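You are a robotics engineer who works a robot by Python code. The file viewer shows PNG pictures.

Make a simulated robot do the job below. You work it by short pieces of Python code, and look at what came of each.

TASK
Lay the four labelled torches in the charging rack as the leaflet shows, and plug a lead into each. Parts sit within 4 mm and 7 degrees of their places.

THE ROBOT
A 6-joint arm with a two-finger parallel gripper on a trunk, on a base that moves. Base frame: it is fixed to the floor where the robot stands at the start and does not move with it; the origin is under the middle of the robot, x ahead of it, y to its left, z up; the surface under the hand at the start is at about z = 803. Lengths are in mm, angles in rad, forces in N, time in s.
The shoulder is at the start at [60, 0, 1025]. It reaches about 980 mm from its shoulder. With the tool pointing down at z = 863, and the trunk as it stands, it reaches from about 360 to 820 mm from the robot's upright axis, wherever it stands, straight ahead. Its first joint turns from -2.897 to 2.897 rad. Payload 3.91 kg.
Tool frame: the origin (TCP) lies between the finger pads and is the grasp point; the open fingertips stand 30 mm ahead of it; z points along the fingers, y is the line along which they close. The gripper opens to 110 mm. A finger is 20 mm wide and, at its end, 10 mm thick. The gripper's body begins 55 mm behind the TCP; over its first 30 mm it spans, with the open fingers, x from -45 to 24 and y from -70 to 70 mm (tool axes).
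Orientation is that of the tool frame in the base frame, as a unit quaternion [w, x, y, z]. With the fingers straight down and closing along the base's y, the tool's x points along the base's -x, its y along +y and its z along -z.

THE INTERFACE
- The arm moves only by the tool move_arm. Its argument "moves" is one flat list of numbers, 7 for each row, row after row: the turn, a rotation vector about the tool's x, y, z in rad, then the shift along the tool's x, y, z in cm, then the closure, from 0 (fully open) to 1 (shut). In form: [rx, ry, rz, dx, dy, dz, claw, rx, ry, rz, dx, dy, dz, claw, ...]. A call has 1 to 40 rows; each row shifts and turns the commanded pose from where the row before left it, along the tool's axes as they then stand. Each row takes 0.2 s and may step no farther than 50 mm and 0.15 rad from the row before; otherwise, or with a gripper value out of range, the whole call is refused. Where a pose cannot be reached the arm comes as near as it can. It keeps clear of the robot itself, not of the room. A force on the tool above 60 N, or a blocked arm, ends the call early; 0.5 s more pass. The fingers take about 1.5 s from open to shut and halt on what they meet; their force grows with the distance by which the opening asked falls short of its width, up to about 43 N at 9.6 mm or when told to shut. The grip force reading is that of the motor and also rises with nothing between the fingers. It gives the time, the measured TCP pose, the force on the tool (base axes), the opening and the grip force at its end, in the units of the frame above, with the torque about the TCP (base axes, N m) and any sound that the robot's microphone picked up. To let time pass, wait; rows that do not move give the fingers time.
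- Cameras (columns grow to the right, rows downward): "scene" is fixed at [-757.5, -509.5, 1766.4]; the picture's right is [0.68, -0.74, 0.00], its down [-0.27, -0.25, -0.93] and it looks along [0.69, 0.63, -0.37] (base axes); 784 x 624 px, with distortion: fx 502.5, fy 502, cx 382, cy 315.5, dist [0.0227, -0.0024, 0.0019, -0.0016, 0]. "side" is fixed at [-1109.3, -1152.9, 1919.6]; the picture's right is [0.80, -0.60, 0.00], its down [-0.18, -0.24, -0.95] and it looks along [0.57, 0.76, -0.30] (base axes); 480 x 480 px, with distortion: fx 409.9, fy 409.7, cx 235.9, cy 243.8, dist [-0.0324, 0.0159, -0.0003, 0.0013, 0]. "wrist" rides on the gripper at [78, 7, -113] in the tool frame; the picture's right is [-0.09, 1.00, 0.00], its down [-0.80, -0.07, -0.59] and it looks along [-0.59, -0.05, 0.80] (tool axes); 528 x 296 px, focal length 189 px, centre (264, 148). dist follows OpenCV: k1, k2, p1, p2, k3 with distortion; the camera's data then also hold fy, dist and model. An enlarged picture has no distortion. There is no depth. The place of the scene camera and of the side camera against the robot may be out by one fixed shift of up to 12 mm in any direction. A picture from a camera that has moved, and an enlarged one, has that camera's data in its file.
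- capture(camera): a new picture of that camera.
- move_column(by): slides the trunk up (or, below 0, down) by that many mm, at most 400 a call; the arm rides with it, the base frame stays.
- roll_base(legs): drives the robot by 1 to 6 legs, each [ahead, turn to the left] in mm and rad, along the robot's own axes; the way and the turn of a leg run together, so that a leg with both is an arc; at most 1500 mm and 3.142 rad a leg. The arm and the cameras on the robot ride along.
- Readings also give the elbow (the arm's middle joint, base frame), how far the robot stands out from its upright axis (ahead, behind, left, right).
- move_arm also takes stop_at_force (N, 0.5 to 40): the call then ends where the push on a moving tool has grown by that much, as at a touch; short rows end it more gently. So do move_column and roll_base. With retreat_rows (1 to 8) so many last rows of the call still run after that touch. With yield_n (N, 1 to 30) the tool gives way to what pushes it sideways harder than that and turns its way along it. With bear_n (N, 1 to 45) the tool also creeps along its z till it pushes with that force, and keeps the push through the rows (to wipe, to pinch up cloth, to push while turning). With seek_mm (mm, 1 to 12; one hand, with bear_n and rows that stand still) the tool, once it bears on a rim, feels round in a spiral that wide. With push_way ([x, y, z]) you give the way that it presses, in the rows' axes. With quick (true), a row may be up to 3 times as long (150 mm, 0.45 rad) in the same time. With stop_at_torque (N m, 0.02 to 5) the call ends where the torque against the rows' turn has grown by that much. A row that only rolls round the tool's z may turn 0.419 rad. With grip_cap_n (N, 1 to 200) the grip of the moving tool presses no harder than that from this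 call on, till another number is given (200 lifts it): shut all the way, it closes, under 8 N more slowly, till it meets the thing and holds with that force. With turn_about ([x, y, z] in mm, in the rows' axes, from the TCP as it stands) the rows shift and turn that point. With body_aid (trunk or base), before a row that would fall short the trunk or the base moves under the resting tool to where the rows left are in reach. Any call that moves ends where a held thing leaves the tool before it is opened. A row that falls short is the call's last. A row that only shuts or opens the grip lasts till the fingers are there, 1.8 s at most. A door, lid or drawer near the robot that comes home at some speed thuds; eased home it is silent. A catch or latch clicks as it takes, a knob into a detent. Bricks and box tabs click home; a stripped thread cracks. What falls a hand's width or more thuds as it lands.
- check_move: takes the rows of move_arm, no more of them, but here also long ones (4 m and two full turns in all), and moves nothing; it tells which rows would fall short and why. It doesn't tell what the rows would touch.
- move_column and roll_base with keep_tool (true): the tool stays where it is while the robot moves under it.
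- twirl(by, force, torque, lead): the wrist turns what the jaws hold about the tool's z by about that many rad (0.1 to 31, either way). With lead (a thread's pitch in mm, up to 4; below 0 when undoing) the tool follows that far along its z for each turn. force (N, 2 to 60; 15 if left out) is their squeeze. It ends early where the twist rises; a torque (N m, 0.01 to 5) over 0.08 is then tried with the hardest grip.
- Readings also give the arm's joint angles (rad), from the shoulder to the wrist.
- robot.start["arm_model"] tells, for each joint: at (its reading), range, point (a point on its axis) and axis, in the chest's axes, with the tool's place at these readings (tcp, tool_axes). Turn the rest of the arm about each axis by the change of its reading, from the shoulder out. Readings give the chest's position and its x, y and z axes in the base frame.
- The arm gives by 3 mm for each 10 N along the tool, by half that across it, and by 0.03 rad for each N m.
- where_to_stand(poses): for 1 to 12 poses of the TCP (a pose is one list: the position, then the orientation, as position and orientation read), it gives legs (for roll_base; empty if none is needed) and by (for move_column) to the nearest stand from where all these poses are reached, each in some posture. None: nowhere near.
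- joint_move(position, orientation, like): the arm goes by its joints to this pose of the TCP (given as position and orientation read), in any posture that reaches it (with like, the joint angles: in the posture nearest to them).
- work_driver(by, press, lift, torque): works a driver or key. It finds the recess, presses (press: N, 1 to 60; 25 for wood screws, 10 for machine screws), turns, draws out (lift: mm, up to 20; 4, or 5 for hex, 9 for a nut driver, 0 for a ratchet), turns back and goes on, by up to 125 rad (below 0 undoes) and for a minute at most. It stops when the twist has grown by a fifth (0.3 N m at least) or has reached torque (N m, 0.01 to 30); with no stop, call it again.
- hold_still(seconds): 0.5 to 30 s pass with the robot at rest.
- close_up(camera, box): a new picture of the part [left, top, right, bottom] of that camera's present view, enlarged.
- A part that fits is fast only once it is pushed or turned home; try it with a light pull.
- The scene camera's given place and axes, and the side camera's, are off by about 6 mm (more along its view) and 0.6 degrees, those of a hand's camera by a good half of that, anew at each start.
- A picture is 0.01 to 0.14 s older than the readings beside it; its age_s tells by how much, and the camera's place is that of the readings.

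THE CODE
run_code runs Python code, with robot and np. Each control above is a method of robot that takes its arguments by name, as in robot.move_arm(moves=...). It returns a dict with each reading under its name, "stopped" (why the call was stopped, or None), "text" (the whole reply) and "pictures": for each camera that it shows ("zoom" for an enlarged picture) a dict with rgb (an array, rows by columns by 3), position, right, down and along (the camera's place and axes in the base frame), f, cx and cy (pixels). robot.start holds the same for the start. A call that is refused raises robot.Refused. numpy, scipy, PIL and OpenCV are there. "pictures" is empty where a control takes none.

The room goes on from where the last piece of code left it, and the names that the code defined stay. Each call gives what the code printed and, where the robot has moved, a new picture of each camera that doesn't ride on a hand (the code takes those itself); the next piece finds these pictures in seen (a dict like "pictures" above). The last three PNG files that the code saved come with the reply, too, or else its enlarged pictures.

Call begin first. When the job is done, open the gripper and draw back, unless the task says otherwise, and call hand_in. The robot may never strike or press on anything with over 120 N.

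Request:
begin()

```text
The code runs in /workdir/runs/start0.
t: 0.0
position: [398.2, -103.4, 1061.8]
orientation: [0.0, -0.001, 1.0, 0.0]
ft_force: [0.4, -0.2, -0.3]
ft_torque: [-0.02, 0.03, 0.02]
finger_gap: 109.8
grip_force: 0.0
joint angles: [0.295, -0.049, 0.0, 2.166, 0.0, 1.025, -0.295]
elbow: [77.3, -3.9, 1425.1]
trunk travel left (down, up): [-450.0, 160.0]
robot x, y, heading: [2.3, -1.7, -0.004]
stands out: [451.0, 260.0, 263.0, 263.0]
chest position: [1.0, 0.5, 1025.8]
chest axes: [[1.0, 0.0, 0.0], [0.0, 1.0, 0.0], [0.0, 0.0, 1.0]]
at 0 s; pictures: scene, side
```

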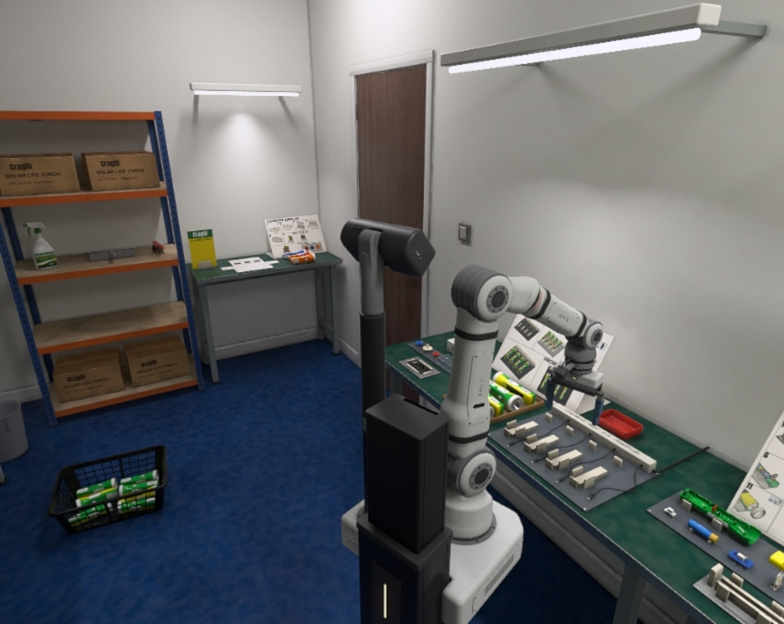

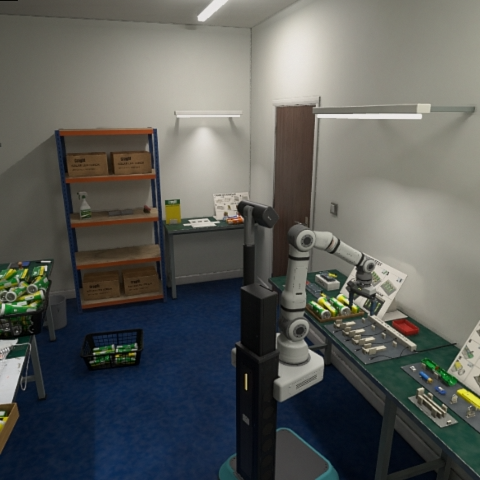

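```python
from PIL import Image
import cv2, json
def save(p,name,scale=1):
    im=Image.fromarray(p['rgb'].astype(np.uint8))
    if scale!=1: im=im.resize((int(im.width*scale),int(im.height*scale)),Image.LANCZOS)
    im.save(name)
r=robot.capture(camera='wrist'); print(r['text']); w0=r['pictures']['wrist']; save(w0,'w.png',2.5)
print({k:v for k,v in w0.items() if k!='rgb'})
r=robot.close_up(camera='scene',box=[470,300,680,520]); z=r['pictures']['zoom']; save(z,'z1.png'); print(z['rgb'].shape)
r=robot.close_up(camera='side',box=[295,250,425,380]); z=r['pictures']['zoom']; save(z,'z2.png')
print(robot.start['arm_model'])
print(robot.start.keys())
```

```text
taken
{'position': array([ 319.6,  -95.6, 1175.1]), 'right': array([ 8.830e-02,  9.961e-01, -3.000e-04]), 'down': array([ 0.8007, -0.0708,  0.5949]), 'along': array([ 0.5926, -0.0527, -0.8038]), 'f': 188.6, 'cx': 264.0, 'cy': 148.0, 'age_s': 0.034}
(630, 784, 3)
{'at': [0.29514, -0.04957, 0.0, 2.1663, 0.0, 1.02486, -0.29514], 'range': [[-2.86234, 2.86234], [-1.46608, 2.05949], [0.0, 0.0], [0.03491, 2.56563], [-2.86234, 2.86234], [-2.00713, 2.00713], [-3.00197, 3.00197]], 'point': [[60.0, 0.0, -159.8], [60.0, 0.0, 0.2], [54.3, 1.7, 120.0], [77.1, -5.2, 401.5], [192.7, -40.4, 372.4], [398.4, -102.9, 241.8], [398.4, -102.9, 171.8]], 'axis': [[0.0, 0.0, -1.0], [0.2909, 0.9568, 0.0], [0.0, 0.0, 0.0], [0.2909, 0.9568, 0.0], [0.8178, -0.2486, -0.5191], [0.2908, 0.9568, 0.0], [0.0001, -0.0001, -1.0]], 'slides': [False, False, False, False, False, False, False], 'tcp': [398.4, -102.9, 36.8], 'tool_axes': [[-1.0, -0.0001, -0.0001], [-0.0001, 1.0, -0.0001], [0.0001, -0.0001, -1.0]]}
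dict_keys(['stopped', 'text', 't', 'position', 'orientation', 'ft_force', 'ft_torque', 'finger_gap', 'grip_force', 'joint angles', 'elbow', 'trunk travel left (down, up)', 'robot x, y, heading', 'stands out', 'chest position', 'chest axes', 'pictures', 'arm_model'])
at 0 s; pictures: w.png, z1.png, z2.png
```

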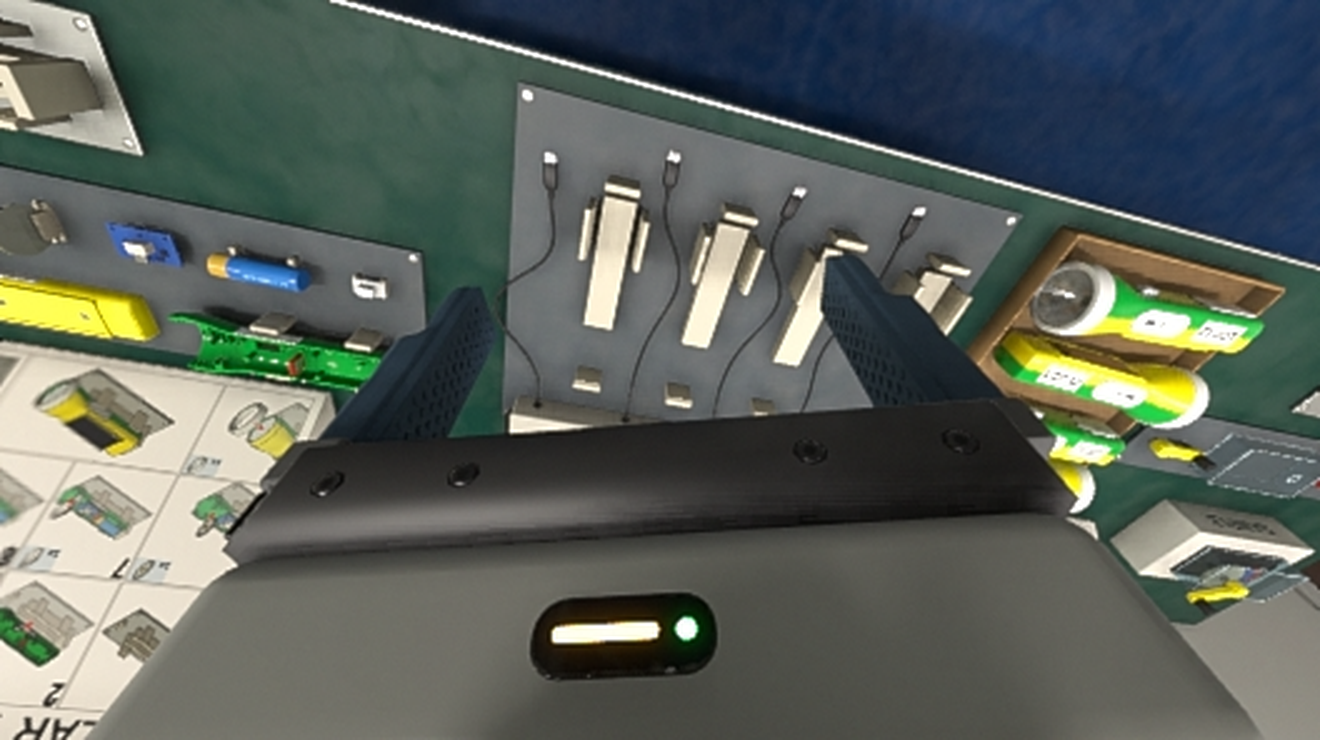

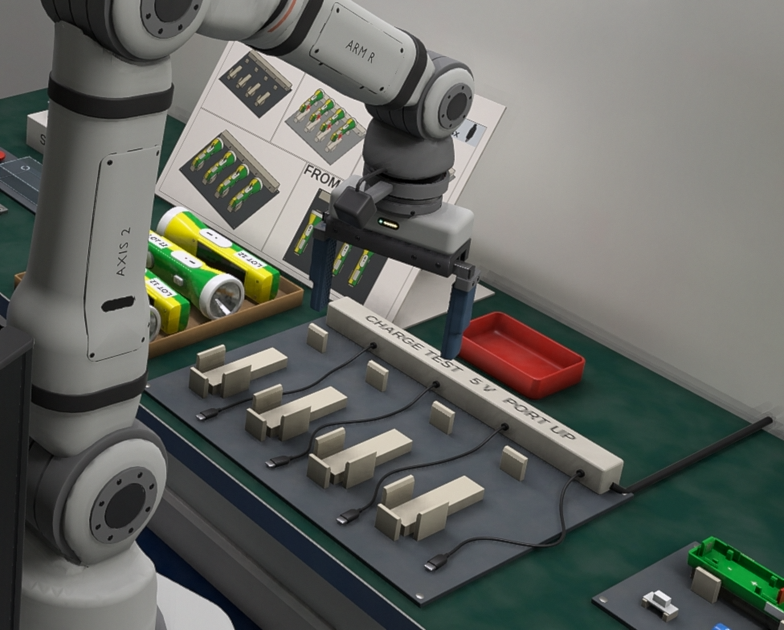

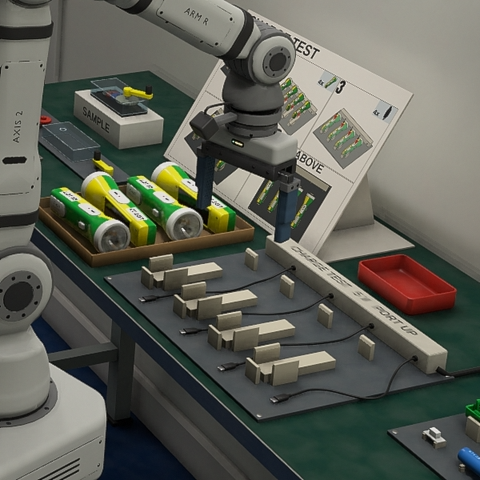

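```python
from scipy.spatial.transform import Rotation as Rot
def q2R(q): return Rot.from_quat([q[1],q[2],q[3],q[0]]).as_matrix()
def R2q(R):
    q=Rot.from_matrix(R).as_quat(); return [float(q[3]),float(q[0]),float(q[1]),float(q[2])]
S={'last':robot.start,'claw':0.0}
def pose():
    r=S['last']; return np.array(r['position'],float), q2R(r['orientation'])
def brief(r):
    print('t',r['t'],'pos',np.round(r['position'],1),'q',np.round(r['orientation'],4),'F',r['ft_force'],'T',r['ft_torque'],'gap',r['finger_gap'],'gf',r['grip_force'],'stop',r['stopped'])
def rows_to(p0,R0,p1,R1,claw,step=40,astep=0.12,n=None):
    d=np.array(p1,float)-p0
    rv=Rot.from_matrix(R0.T@R1).as_rotvec()
    if n is None: n=max(1,int(np.ceil(max(np.linalg.norm(d)/step,np.linalg.norm(rv)/astep))))
    rows=[];R=R0.copy()
    for i in range(n):
        s=R.T@(d/n)/10
        rows.append(list(rv/n)+list(s)+[claw])
        R=R@Rot.from_rotvec(rv/n).as_matrix()
    return rows
def run(rows,verbose=True,**kw):
    r=robot.move_arm(moves=[float(x) for row in rows for x in row],**kw)
    S['last']=r
    if verbose: brief(r)
    return r
def goto(p,R=None,claw=None,step=40,astep=0.12,verbose=True,**kw):
    p0,R0=pose()
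    if R is None: R=R0
    if claw is None: claw=S['claw']
    S['claw']=claw
    rows=rows_to(p0,R0,np.array(p,float),R,claw,step,astep)
    assert len(rows)<=40,len(rows)
    return run(rows,verbose,**kw)
Rdown=np.array([[-1,0,0],[0,1,0],[0,0,-1.]])
def Rz(a): return Rot.from_rotvec([0,0,a]).as_matrix()
def Ry(a): return Rot.from_rotvec([0,a,0]).as_matrix()
def Rx(a): return Rot.from_rotvec([a,0,0]).as_matrix()
def cap(cam='wrist',name=None,scale=2.5):
    p=robot.capture(camera=cam)['pictures'][cam]
    if name: save(p,name,scale if cam=='wrist' else 1)
    return p
def zoom(cam,box,name=None,scale=1):
    p=robot.close_up(camera=cam,box=[float(b) for b in box])['pictures']['zoom']
    if name: save(p,name,scale)
    return p
r=goto([400,-330,1120],Rdown); print(r['text'])
z=zoom('scene',[490,305,620,425],'z1.png')
z=zoom('side',[335,250,410,325],'z2.png')
```

```text
t 1.7 pos [ 398.  -329.3 1121.8] q [0.    0.    1.    0.002] F [-0.2, 1.1, -0.5] T [-0.03, -0.01, 0.0] gap 109.8 gf 0.1 stop None
t: 1.7
position: [398.0, -329.3, 1121.8]
orientation: [0.0, 0.0, 1.0, 0.002]
ft_force: [-0.2, 1.1, -0.5]
ft_torque: [-0.03, -0.01, 0.0]
finger_gap: 109.8
grip_force: 0.1
joint angles: [0.775, 0.185, 0.0, 1.716, 0.002, 1.243, -0.777]
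elbow: [139.6, -78.1, 1414.8]
joints allow a turn about the tool's z of: [3.665, -2.094]
trunk travel left (down, up): [-450.0, 160.0]
robot x, y, heading: [2.3, -1.7, -0.004]
stands out: [453.0, 260.0, 263.0, 400.0]
chest position: [1.0, 0.8, 1025.8]
chest axes: [[1.0, 0.0, 0.0], [0.0, 1.0, -0.0004], [0.0, 0.0004, 1.0]]
at 2 s; pictures: scene, side, z1.png, z2.png
```

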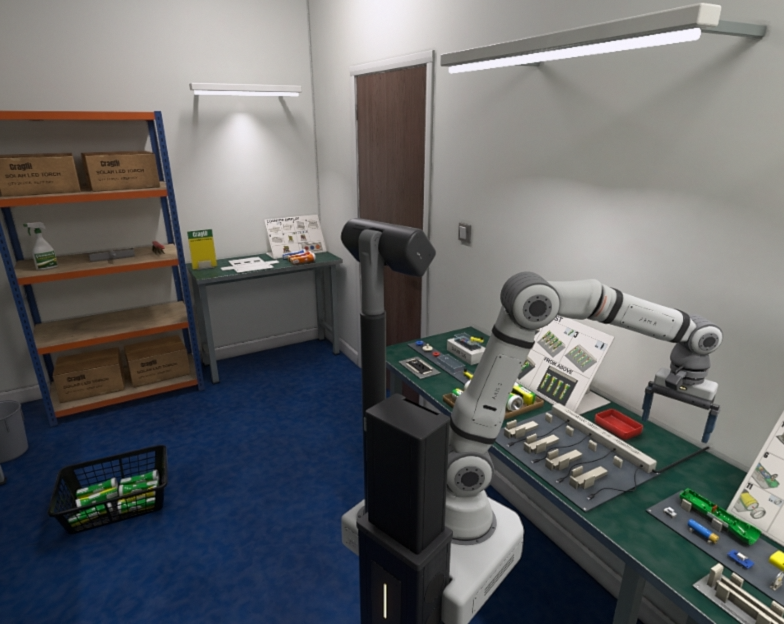

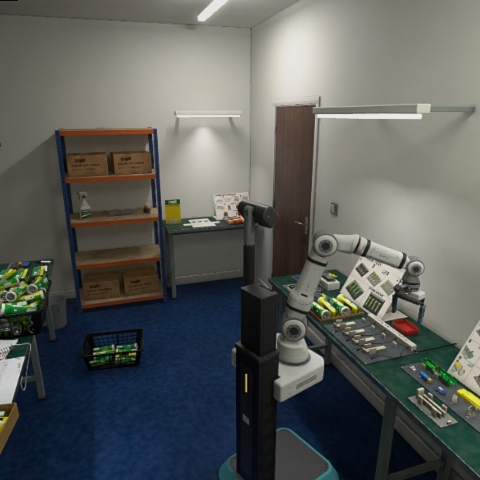

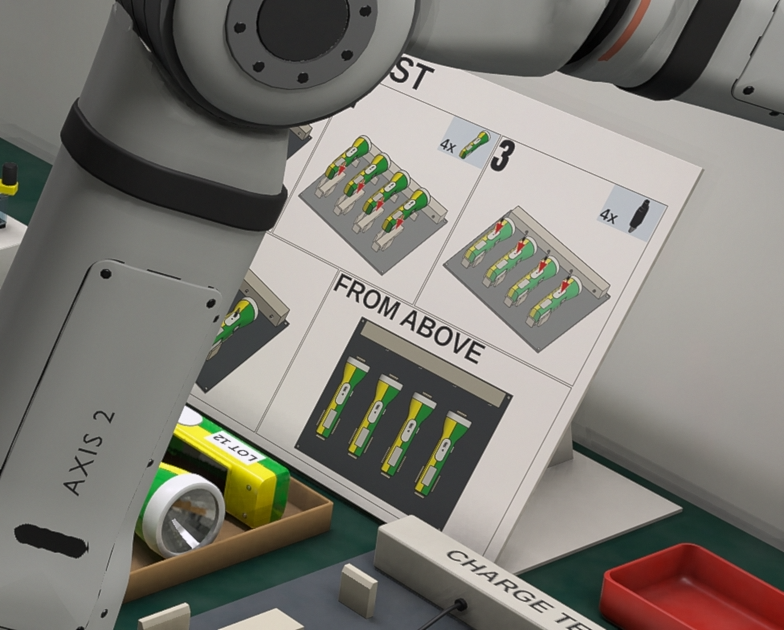

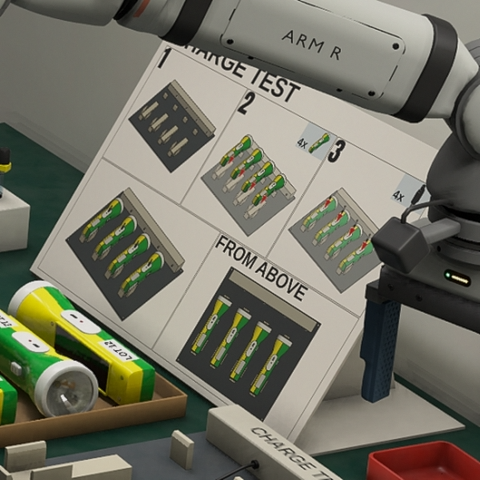

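```python
def ray(p,u,v):
    x=(u-p['cx'])/p['f']; y=(v-p['cy'])/p.get('fy',p['f'])
    if 'dist' in p and p['dist'] is not None:
        K=np.array([[p['f'],0,p['cx']],[0,p.get('fy',p['f']),p['cy']],[0,0,1]])
        x,y=cv2.undistortPoints(np.array([[[u,v]]],float),K,np.array(p['dist'],float))[0,0]
    d=x*np.array(p['right'])+y*np.array(p['down'])+np.array(p['along'])
    return np.array(p['position'],float),d/np.linalg.norm(d)
def onz(p,u,v,z):
    o,d=ray(p,u,v); return o+d*(z-o[2])/d[2]
def tri(obs):
    A=np.zeros((3,3));b=np.zeros(3);rs=[]
    for p,u,v in obs:
        o,d=ray(p,u,v);M=np.eye(3)-np.outer(d,d);A+=M;b+=M@o;rs.append((o,M))
    X=np.linalg.solve(A,b)
    return X,[round(float(np.linalg.norm(M@(X-o))),2) for o,M in rs]
def proj(p,X):
    d=np.array(X,float)-np.array(p['position'])
    z=d@np.array(p['along'])
    return np.stack([p['cx']+p['f']*(d@np.array(p['right']))/z,p['cy']+p.get('fy',p['f'])*(d@np.array(p['down']))/z],-1)
sc=robot.start['pictures']['scene']; sd=robot.start['pictures']['side']
print({k:v for k,v in sc.items() if k!='rgb'})
for n,(u,v) in dict(rack_fr=(582,511),rack_fl=(509,434),rack_br=(640,472),leaf_br=(577,413),tray=(546,407)).items():
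    print(n,onz(sc,u,v,803))
for n,(u,v) in dict(fr=(520,83),fl=(1022,215),tray_a=(1068,228),tray_b=(1285,290)).items():
    print(n,onz(w0,u/2.5,v/2.5,803))
```

```text
{'position': array([-757.5, -509.5, 1766.4]), 'right': array([ 0.6768, -0.7362,  0.    ]), 'down': array([-0.2697, -0.2479, -0.9305]), 'along': array([ 0.685 ,  0.6297, -0.3663]), 'f': 502.5, 'cx': 382.0, 'cy': 315.5, 'fy': 502.0, 'dist': array([ 0.0227, -0.0024,  0.0019, -0.0016,  0.    ]), 'model': 'radial', 'age_s': 0.12}
rack_fr [ 369.26111381 -187.40968954  803.        ]
rack_fl [546.95385079 125.54407969 803.        ]
rack_br [ 638.34175124 -247.91498457  803.        ]
leaf_br [821.21976471  14.41936318 803.        ]
tray [784.24572322 111.40870767 803.        ]
fr [ 344.8143602  -193.06631649  803.        ]
fl [467.44765923 178.13149299 803.        ]
tray_a [481.52473691 218.72889206 803.        ]
tray_b [555.48477161 430.48311256 803.        ]
at 2 s; pictures: none, as the robot has not moved
```

```python
TH=np.radians(-18.3)
Rb=Rz(TH)
r=goto([430,60,1120],Rb@Rdown)
r=goto([540,230,1090],Rb@Ry(-0.6)@Rdown); print(r['text'])
w=cap('wrist','w.png')
```

```text
t 4.2 pos [ 431.    58.2 1116.7] q [ 0.     0.161  0.987 -0.004] F [0.2, -0.2, 0.1] T [0.01, 0.02, 0.01] gap 109.8 gf 0.2 stop None
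t 5.8 pos [ 541.7  231.5 1091.1] q [ 0.293  0.15   0.943 -0.042] F [-0.3, -0.8, 0.2] T [0.02, 0.02, 0.03] gap 109.8 gf 0.1 stop None
t: 5.8
position: [541.7, 231.5, 1091.1]
orientation: [0.293, 0.15, 0.943, -0.042]
ft_force: [-0.3, -0.8, 0.2]
ft_torque: [0.02, 0.02, 0.03]
finger_gap: 109.8
grip_force: 0.1
joint angles: [-0.625, 0.199, 0.0, 1.888, -0.688, 0.794, 1.37]
elbow: [151.8, 68.9, 1409.5]
joints allow a turn about the tool's z of: [1.571, -4.363]
trunk travel left (down, up): [-450.0, 160.0]
robot x, y, heading: [2.3, -1.7, -0.004]
stands out: [584.0, 260.0, 325.0, 263.0]
chest position: [0.9, 0.1, 1025.9]
chest axes: [[1.0, 0.0, 0.0001], [0.0, 1.0, 0.0004], [-0.0001, -0.0004, 1.0]]
at 6 s; pictures: scene, side, w.png
```

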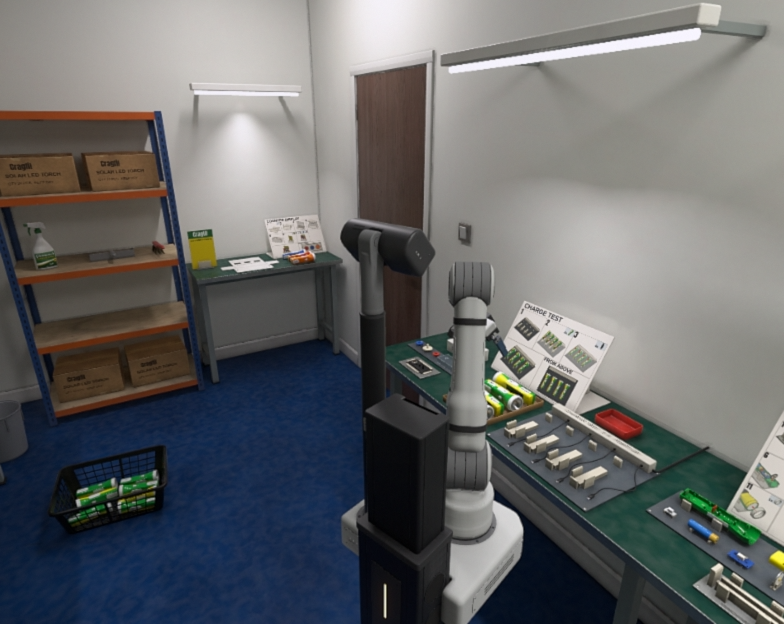

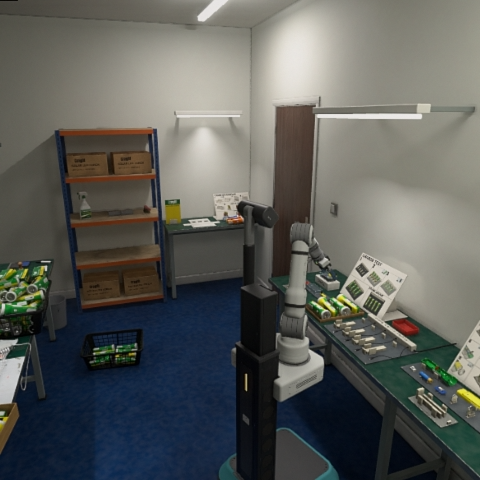

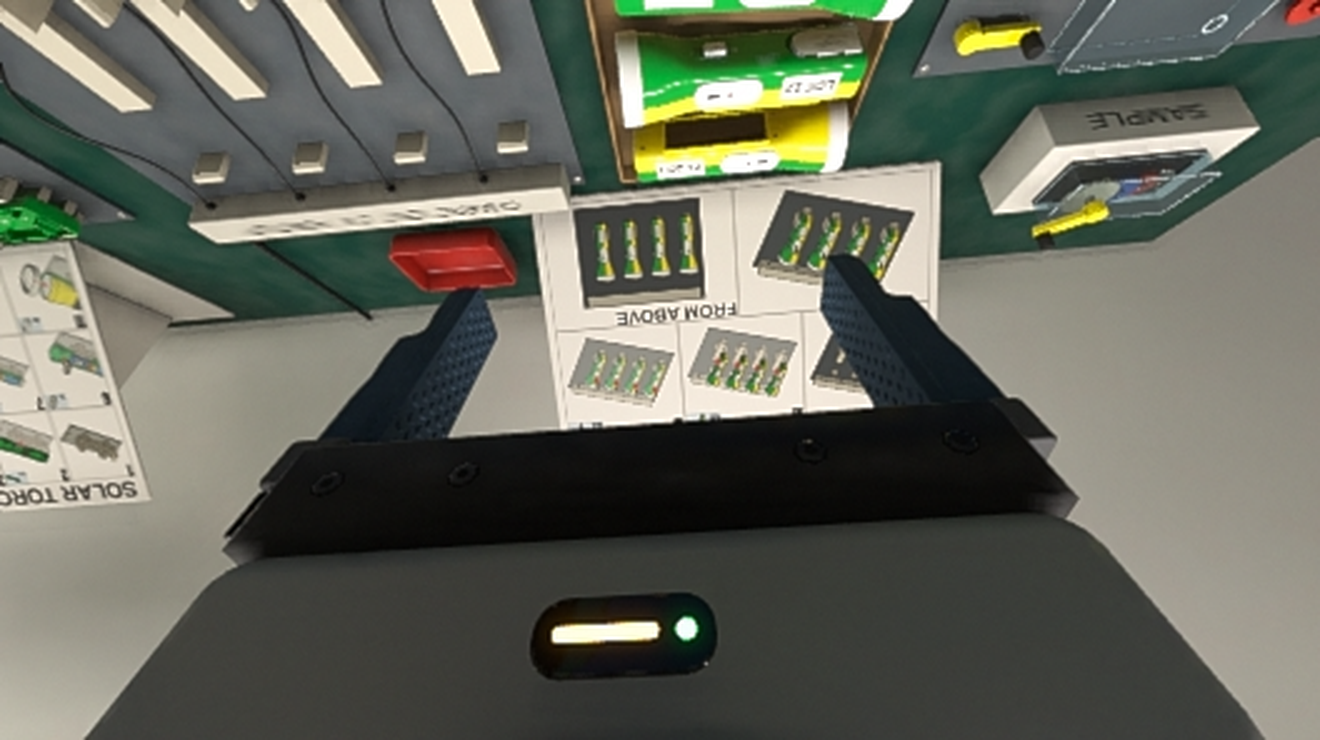

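```python
def zoomw(box,name=None,scale=2,flip=False):
    p=zoom('wrist',box)
    if name:
        im=Image.fromarray(p['rgb'].astype(np.uint8)); 
        if flip: im=im.rotate(180)
        im.resize((int(im.width*scale),int(im.height*scale)),Image.LANCZOS).save(name)
    return p
z=zoomw([215,75,303,127],'z1.png',2.5,True); print(z['rgb'].shape,z['f'])
z=zoomw([295,68,383,120],'z2.png',2.5,True)
z=zoomw([220,122,330,178],'z3.png',2.5,True)
```

```text
(296, 528, 3) 1073.5
at 6 s; pictures: z1.png, z2.png, z3.png
```

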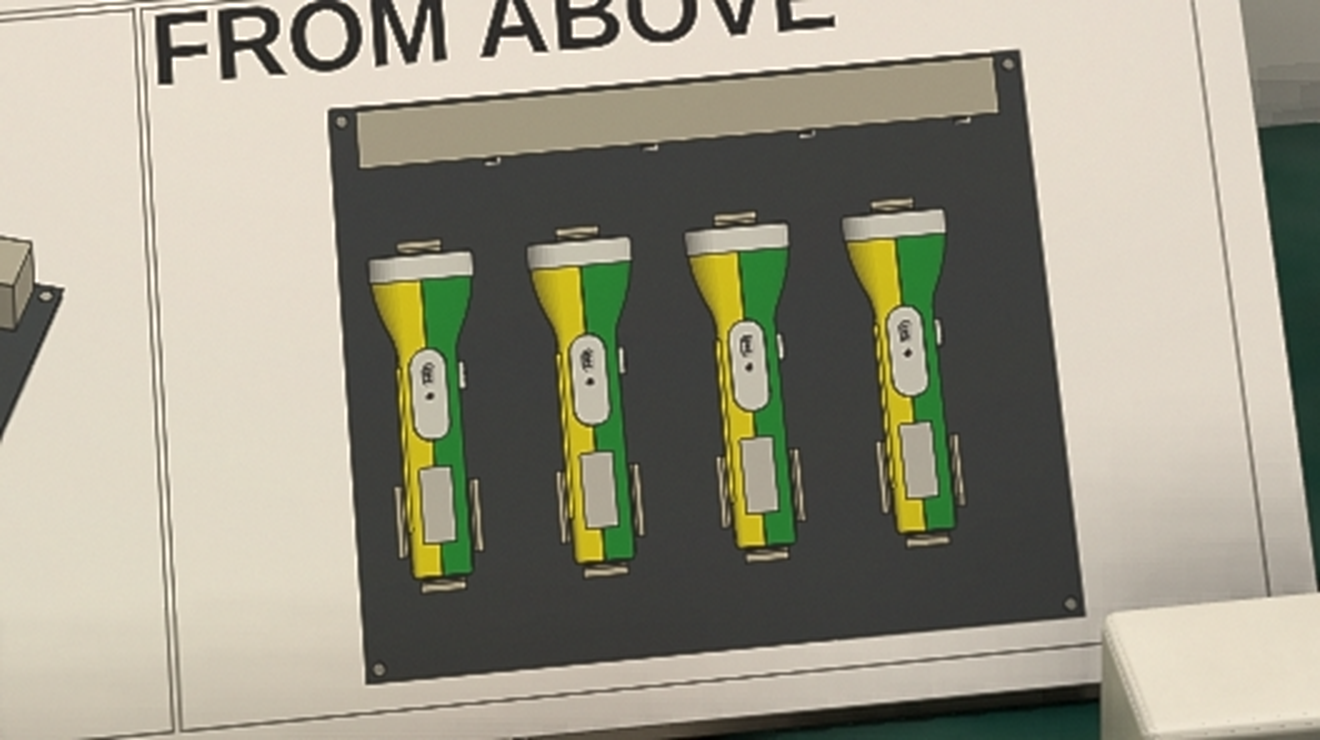

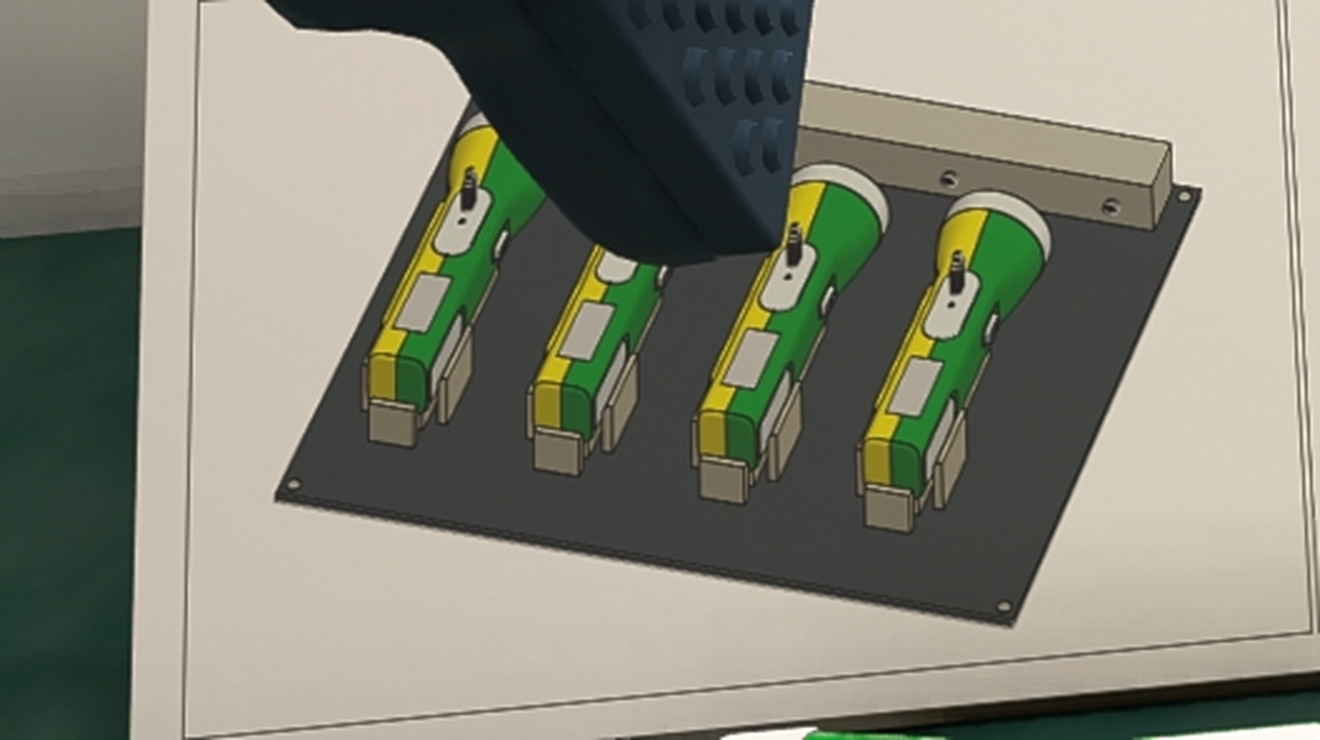

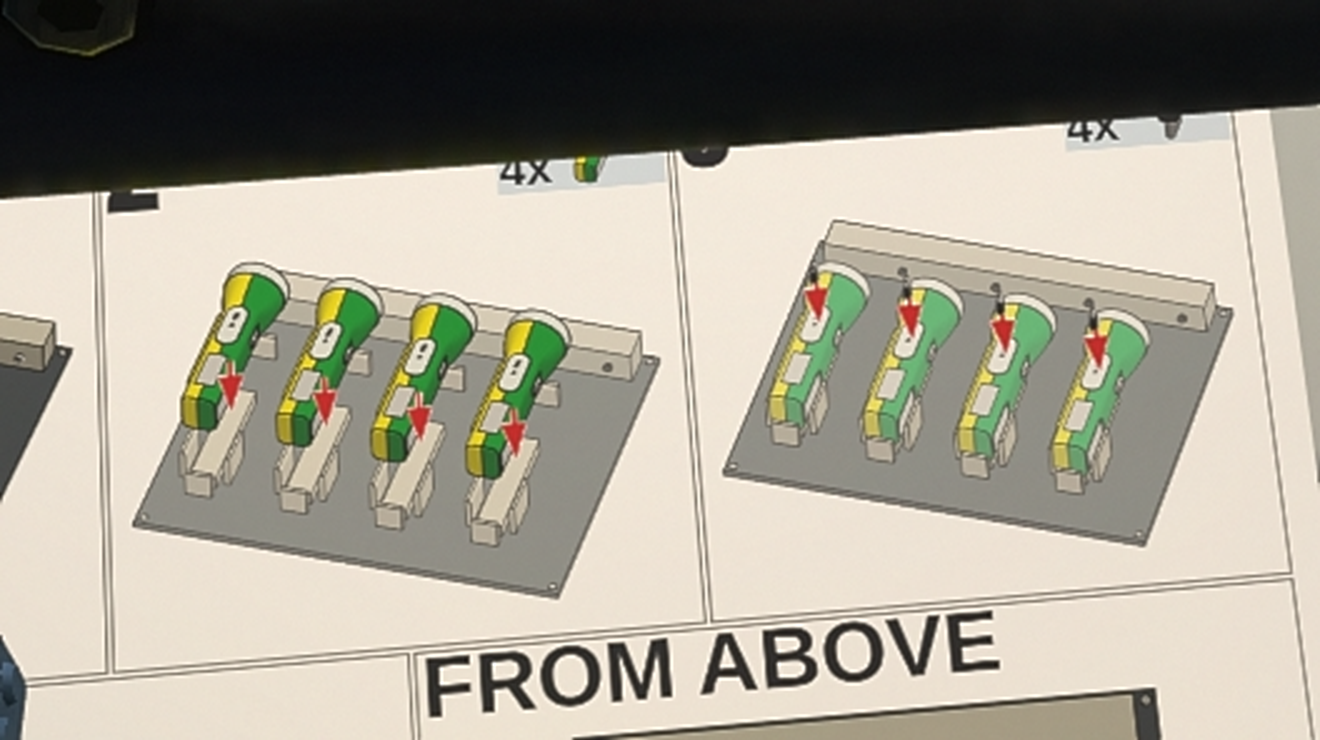

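```python
r=goto([620,270,1030],Rb@Ry(0.25)@Rdown); print(r['text'])
wt1=cap('wrist','w.png')
```

```text
t 7.9 pos [ 619.5  270.7 1029.3] q [-0.122  0.16   0.979  0.017] F [-0.3, -0.4, 0.4] T [0.02, 0.0, 0.01] gap 109.8 gf 0.0 stop None
t: 7.9
position: [619.5, 270.7, 1029.3]
orientation: [-0.122, 0.16, 0.979, 0.017]
ft_force: [-0.3, -0.4, 0.4]
ft_torque: [0.02, 0.0, 0.01]
finger_gap: 109.8
grip_force: 0.0
joint angles: [-0.398, 0.728, 0.0, 1.136, 0.159, 1.47, 0.689]
elbow: [330.8, 115.4, 1300.7]
joints allow a turn about the tool's z of: [2.269, -3.665]
trunk travel left (down, up): [-450.0, 160.0]
robot x, y, heading: [2.3, -1.7, -0.004]
stands out: [726.0, 260.0, 340.0, 263.0]
chest position: [0.7, 0.6, 1025.9]
chest axes: [[1.0, 0.0, 0.0003], [0.0, 1.0, -0.0001], [-0.0003, 0.0001, 1.0]]
at 8 s; pictures: scene, side, w.png
```

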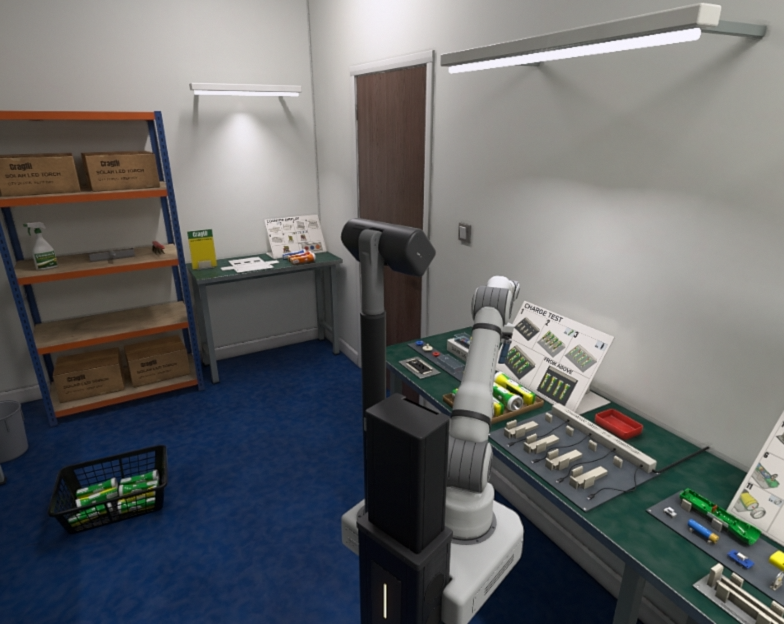

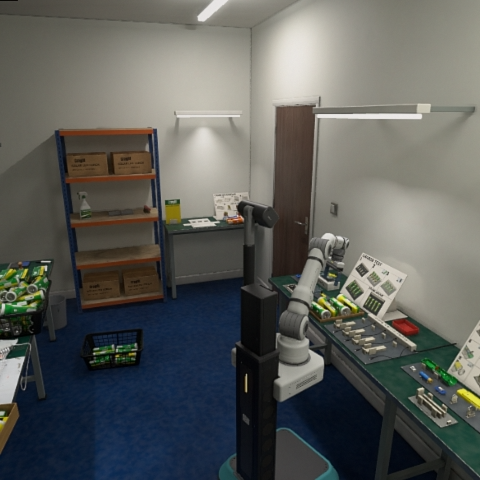

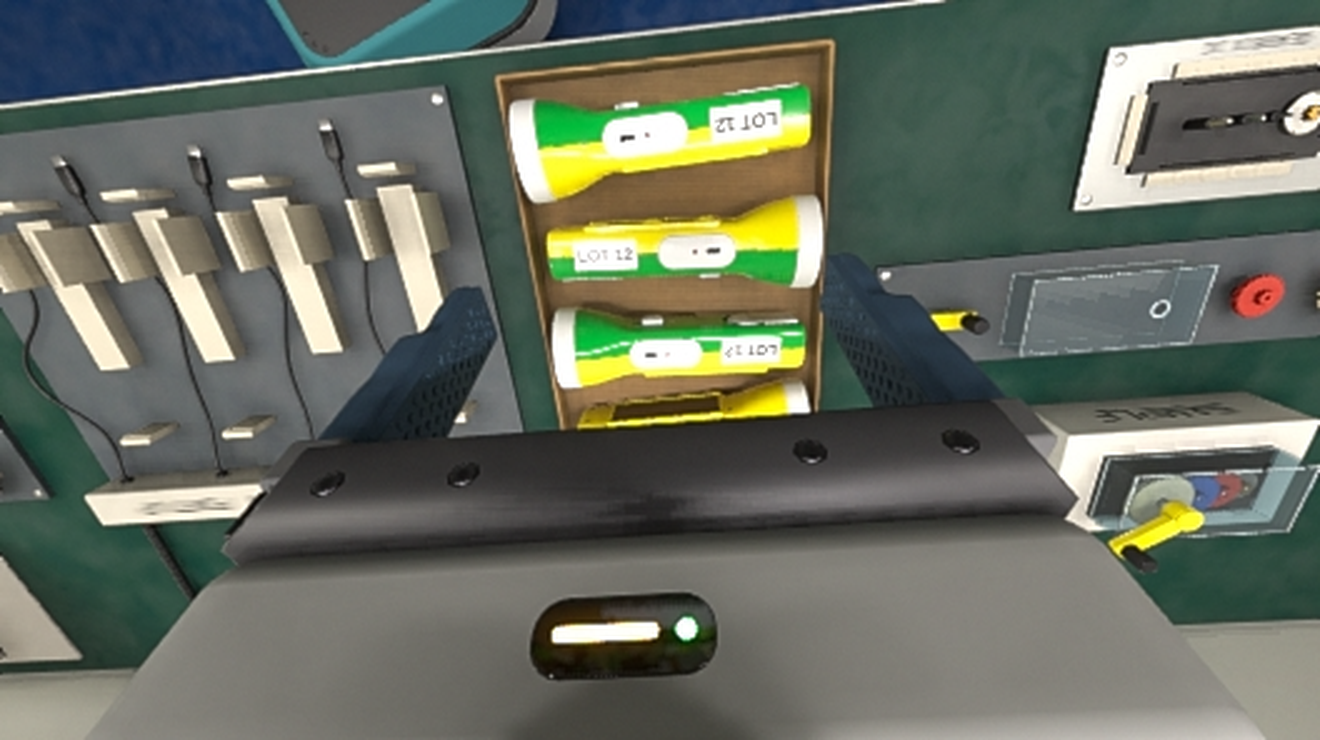

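```python
z=zoomw([195,20,335,98],'z1.png',2.5)
z=zoomw([205,90,345,168],'z2.png',2.5)
z=zoomw([230,30,290,70],'z3.png',2.5)
```

```text
at 8 s; pictures: z1.png, z2.png, z3.png
```

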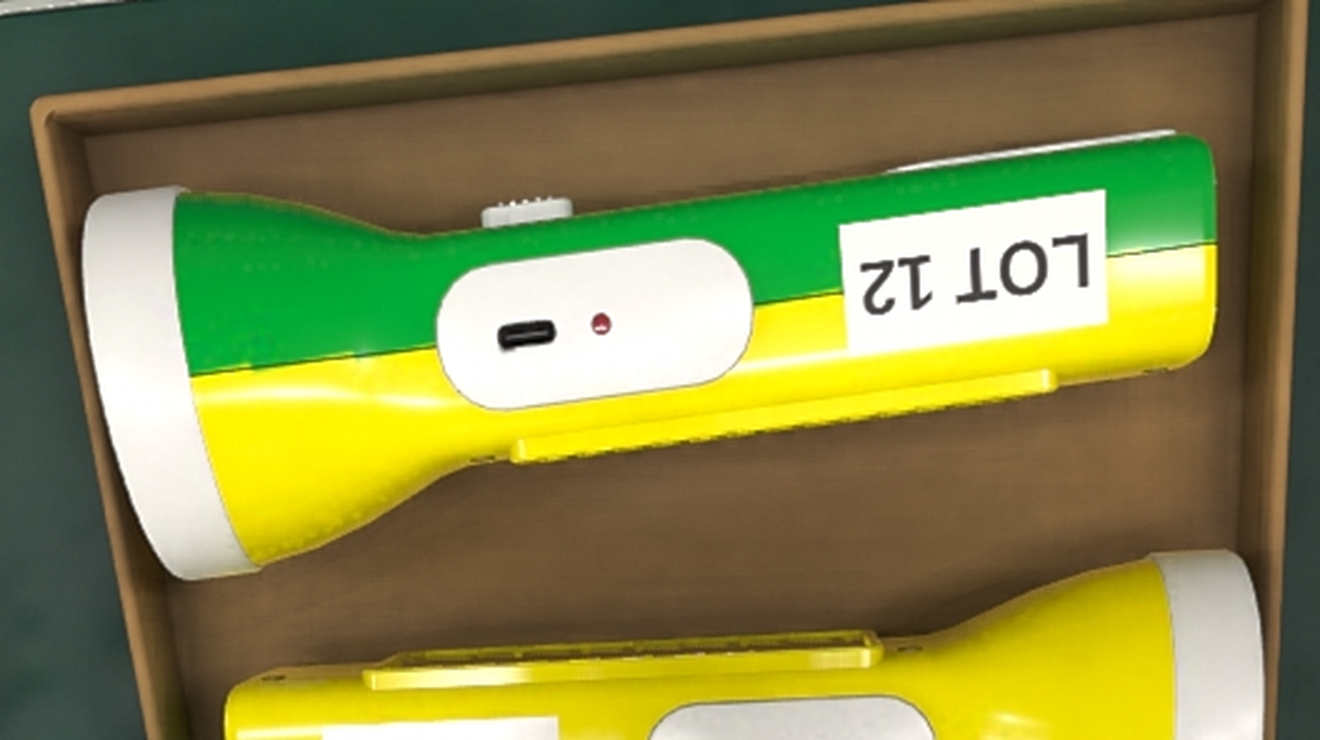

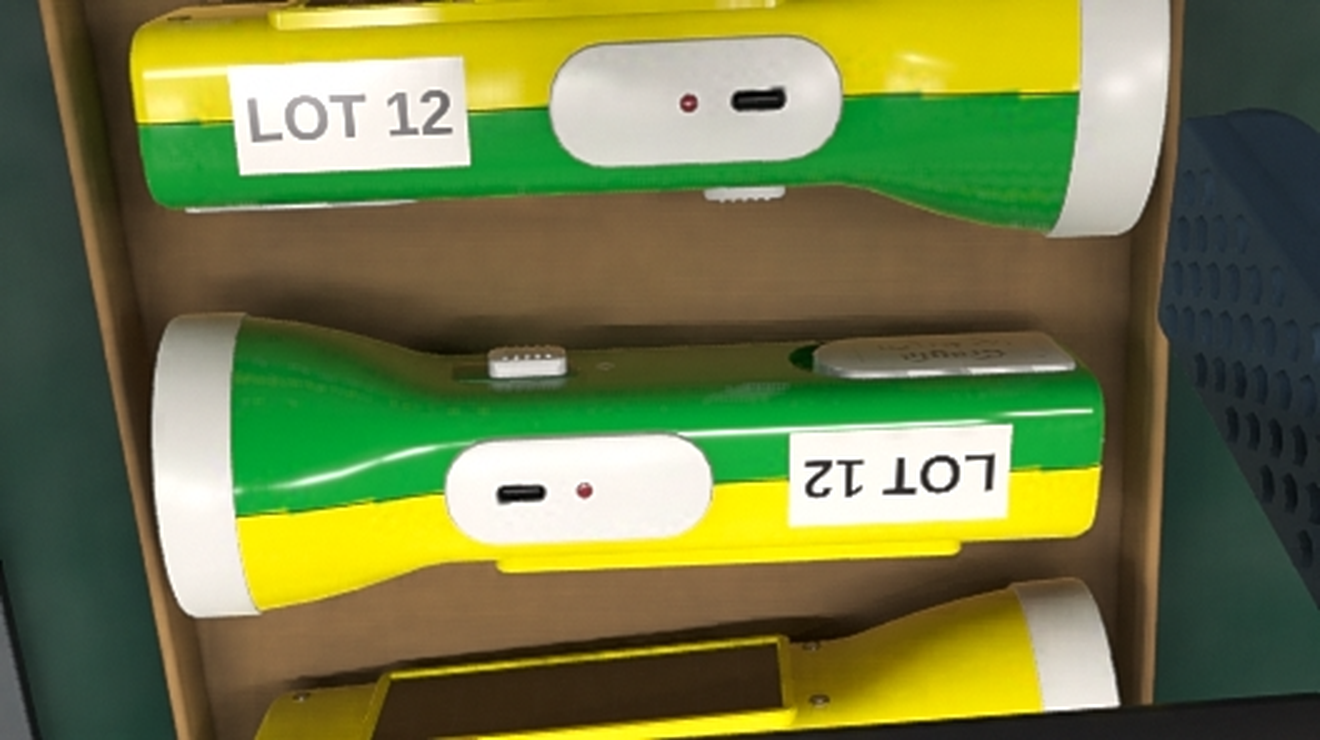

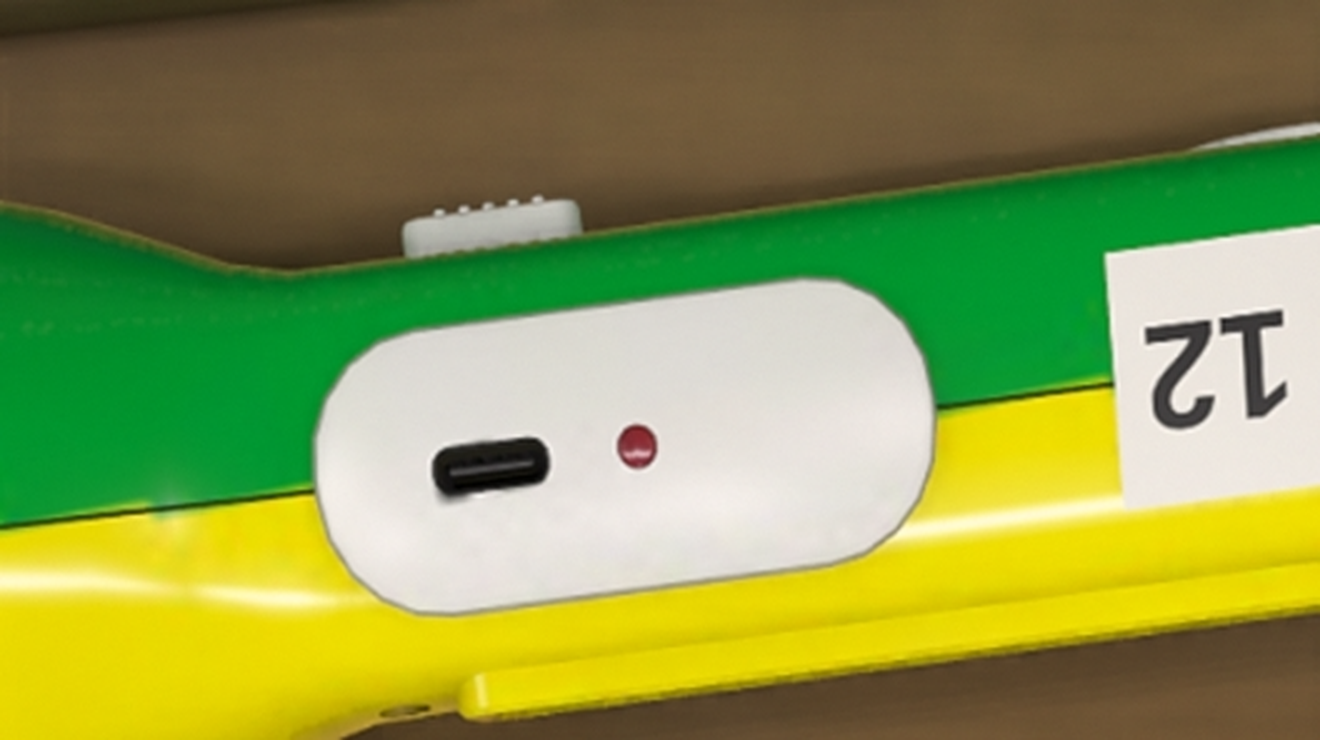

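```python
for n,a,b in [('tl',(524,301),(362,252)),('tr',(613,336),(405,270)),('br',(577,413),(383,325))]:
    print(n,tri([(sc,*a),(sd,*b)]))
# leaflet corners from wrist picture w
print('bl',tri([(w,940/2.5,162/2.5),(sd,339.7,293)]), onz(w,940/2.5,162/2.5,803))
for n,(u,v) in dict(a=(497,76),b=(833,41)).items(): print(n,onz(wt1,u/2.5,v/2.5,825))
print('plate corner',tri([(wt1,437/2.5,98/2.5),(w0,1011/2.5,220/2.5)]))
print('led1',tri([(wt1,647/2.5,134/2.5),(w0,1162/2.5,326/2.5)]))
for n,(u,v) in dict(l1=(647,134),l2=(695,251),l3=(668,354)).items(): print(n,onz(wt1,u/2.5,v/2.5,852))
print(onz(w,752/2.5,162/2.5,852))
r=run([[0,0,0,0,0,0,0]]); r=run([[0,0,0,0,0,0,0]]); r=run([[0,0,0,0,0,0,0]])
```

```text
tl (array([1084.961575  ,  384.66145073, 1057.47552213]), [1.64, 1.64])
tr (array([ 885.24372814,  -39.46897251, 1100.084759  ]), [6.95, 6.95])
br (array([864.99652608,  32.14073559, 759.28446805]), [14.53, 14.53])
bl (array([926.3384364 , 421.0098136 , 784.31624667]), [9.36, 9.36]) [885.39380102 413.26438427 803.        ]
a [479.61864859 215.42908627 825.        ]
b [544.98663509 408.07698892 825.        ]
plate corner (array([469.17155737, 168.10809084, 806.91335525]), [0.04, 0.04])
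led1 (array([549.09338872, 286.91467341, 851.52211545]), [1.06, 1.06])
l1 [548.25138875 287.50830208 852.        ]
l2 [621.61993587 288.24711399 852.        ]
l3 [679.34246754 244.84322346 852.        ]
[746.60891687 245.01912854 852.        ]
t 8.1 pos [ 619.4  270.3 1027.4] q [-0.122  0.16   0.979  0.017] F [0.0, 0.4, 0.0] T [0.01, -0.01, 0.01] gap 109.8 gf 0.1 stop None
t 8.4 pos [ 619.2  270.3 1027.7] q [-0.122  0.16   0.979  0.017] F [-0.3, -0.2, -0.1] T [0.03, -0.03, -0.01] gap 109.8 gf 0.0 stop None
t 8.7 pos [ 619.1  270.2 1027.7] q [-0.122  0.16   0.979  0.017] F [-0.1, -1.1, -0.5] T [0.0, 0.0, -0.01] gap 109.8 gf 0.1 stop None
at 9 s; pictures: scene, side
```

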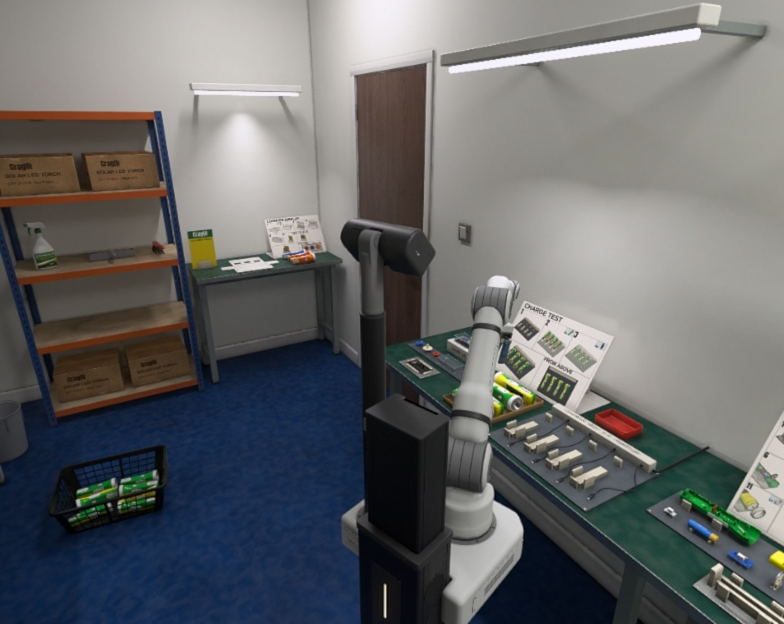

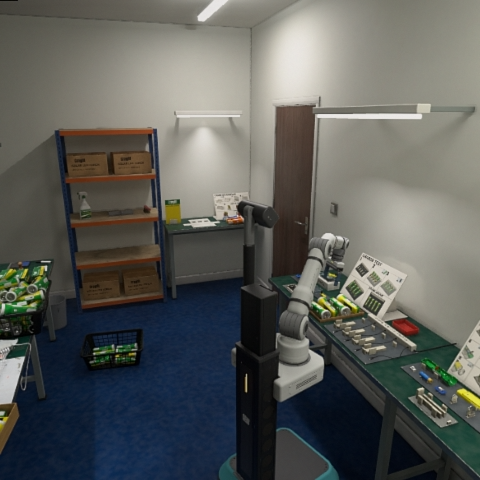

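```python
import pickle
def camR(p): return np.stack([p['right'],p['down'],p['along']],1)
pw=cap('wrist'); p_,R_=pose()
for (pp,rr) in [(w0,robot.start),(pw,S['last'])]:
    R_=q2R(rr['orientation']); print(np.round(R_.T@camR(pp),4), R_.T@(pp['position']-np.array(rr['position'])))
r=robot.capture(camera='wrist'); print(r.keys())
```

```text
[[-9.030e-02 -8.006e-01 -5.925e-01]
 [ 9.959e-01 -7.240e-02 -5.390e-02]
 [ 3.000e-04 -5.949e-01  8.038e-01]] [  78.58424282    7.95718424 -113.3       ]
[[-0.0899 -0.8005 -0.5927]
 [ 0.9959 -0.0733 -0.0522]
 [-0.0016 -0.5949  0.8038]] [  79.27916923    6.78971111 -115.56436799]
dict_keys(['stopped', 'text', 'taken', 'pictures'])
at 9 s; pictures: none, as the robot has not moved
```

```python
for i in range(4):
    r=robot.hold_still(seconds=0.5); S['last']=r; brief(r)
    pw=cap('wrist'); R_=q2R(r['orientation']); print('   ',pw['position'],pw['along'],R_.T@(pw['position']-np.array(r['position'])), r['joint angles'], r['chest position'])
```

```text
t 9.2 pos [ 619.1  270.2 1027.8] q [-0.122  0.16   0.979  0.017] F [1.2, 0.6, -0.1] T [-0.01, 0.0, 0.02] gap 109.8 gf 0.0 stop None
    [ 575.4  292.8 1159.1] [ 0.3404 -0.1746 -0.9239] [  79.25471841    6.79028697 -115.46740498] [-0.398, 0.726, 0.0, 1.14, 0.159, 1.468, 0.689] [1.2, 0.5, 1025.8]
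t 9.7 pos [ 619.1  270.2 1027.7] q [-0.122  0.16   0.979  0.017] F [0.3, -1.2, 0.3] T [0.0, 0.02, 0.0] gap 109.8 gf 0.0 stop None
    [ 575.4  292.8 1159.1] [ 0.3404 -0.1747 -0.9239] [  79.27916923    6.78971111 -115.56436799] [-0.398, 0.726, 0.0, 1.14, 0.159, 1.468, 0.689] [1.2, 0.5, 1025.8]
t 10.2 pos [ 619.1  270.2 1027.7] q [-0.122  0.16   0.979  0.017] F [-0.1, 0.1, 0.6] T [-0.02, 0.01, -0.02] gap 109.8 gf 0.0 stop None
    [ 575.4  292.8 1159.1] [ 0.3403 -0.1747 -0.9239] [  79.27916923    6.78971111 -115.56436799] [-0.398, 0.726, 0.0, 1.14, 0.159, 1.468, 0.689] [1.2, 0.5, 1025.8]
t 10.8 pos [ 619.1  270.2 1027.7] q [-0.122  0.16   0.979  0.017] F [0.3, 0.0, 0.1] T [0.0, -0.01, -0.03] gap 109.8 gf 0.0 stop None
    [ 575.4  292.8 1159.1] [ 0.3404 -0.1747 -0.9239] [  79.27916923    6.78971111 -115.56436799] [-0.398, 0.726, 0.0, 1.14, 0.159, 1.468, 0.689] [1.2, 0.5, 1025.8]
at 11 s; pictures: scene, side
```

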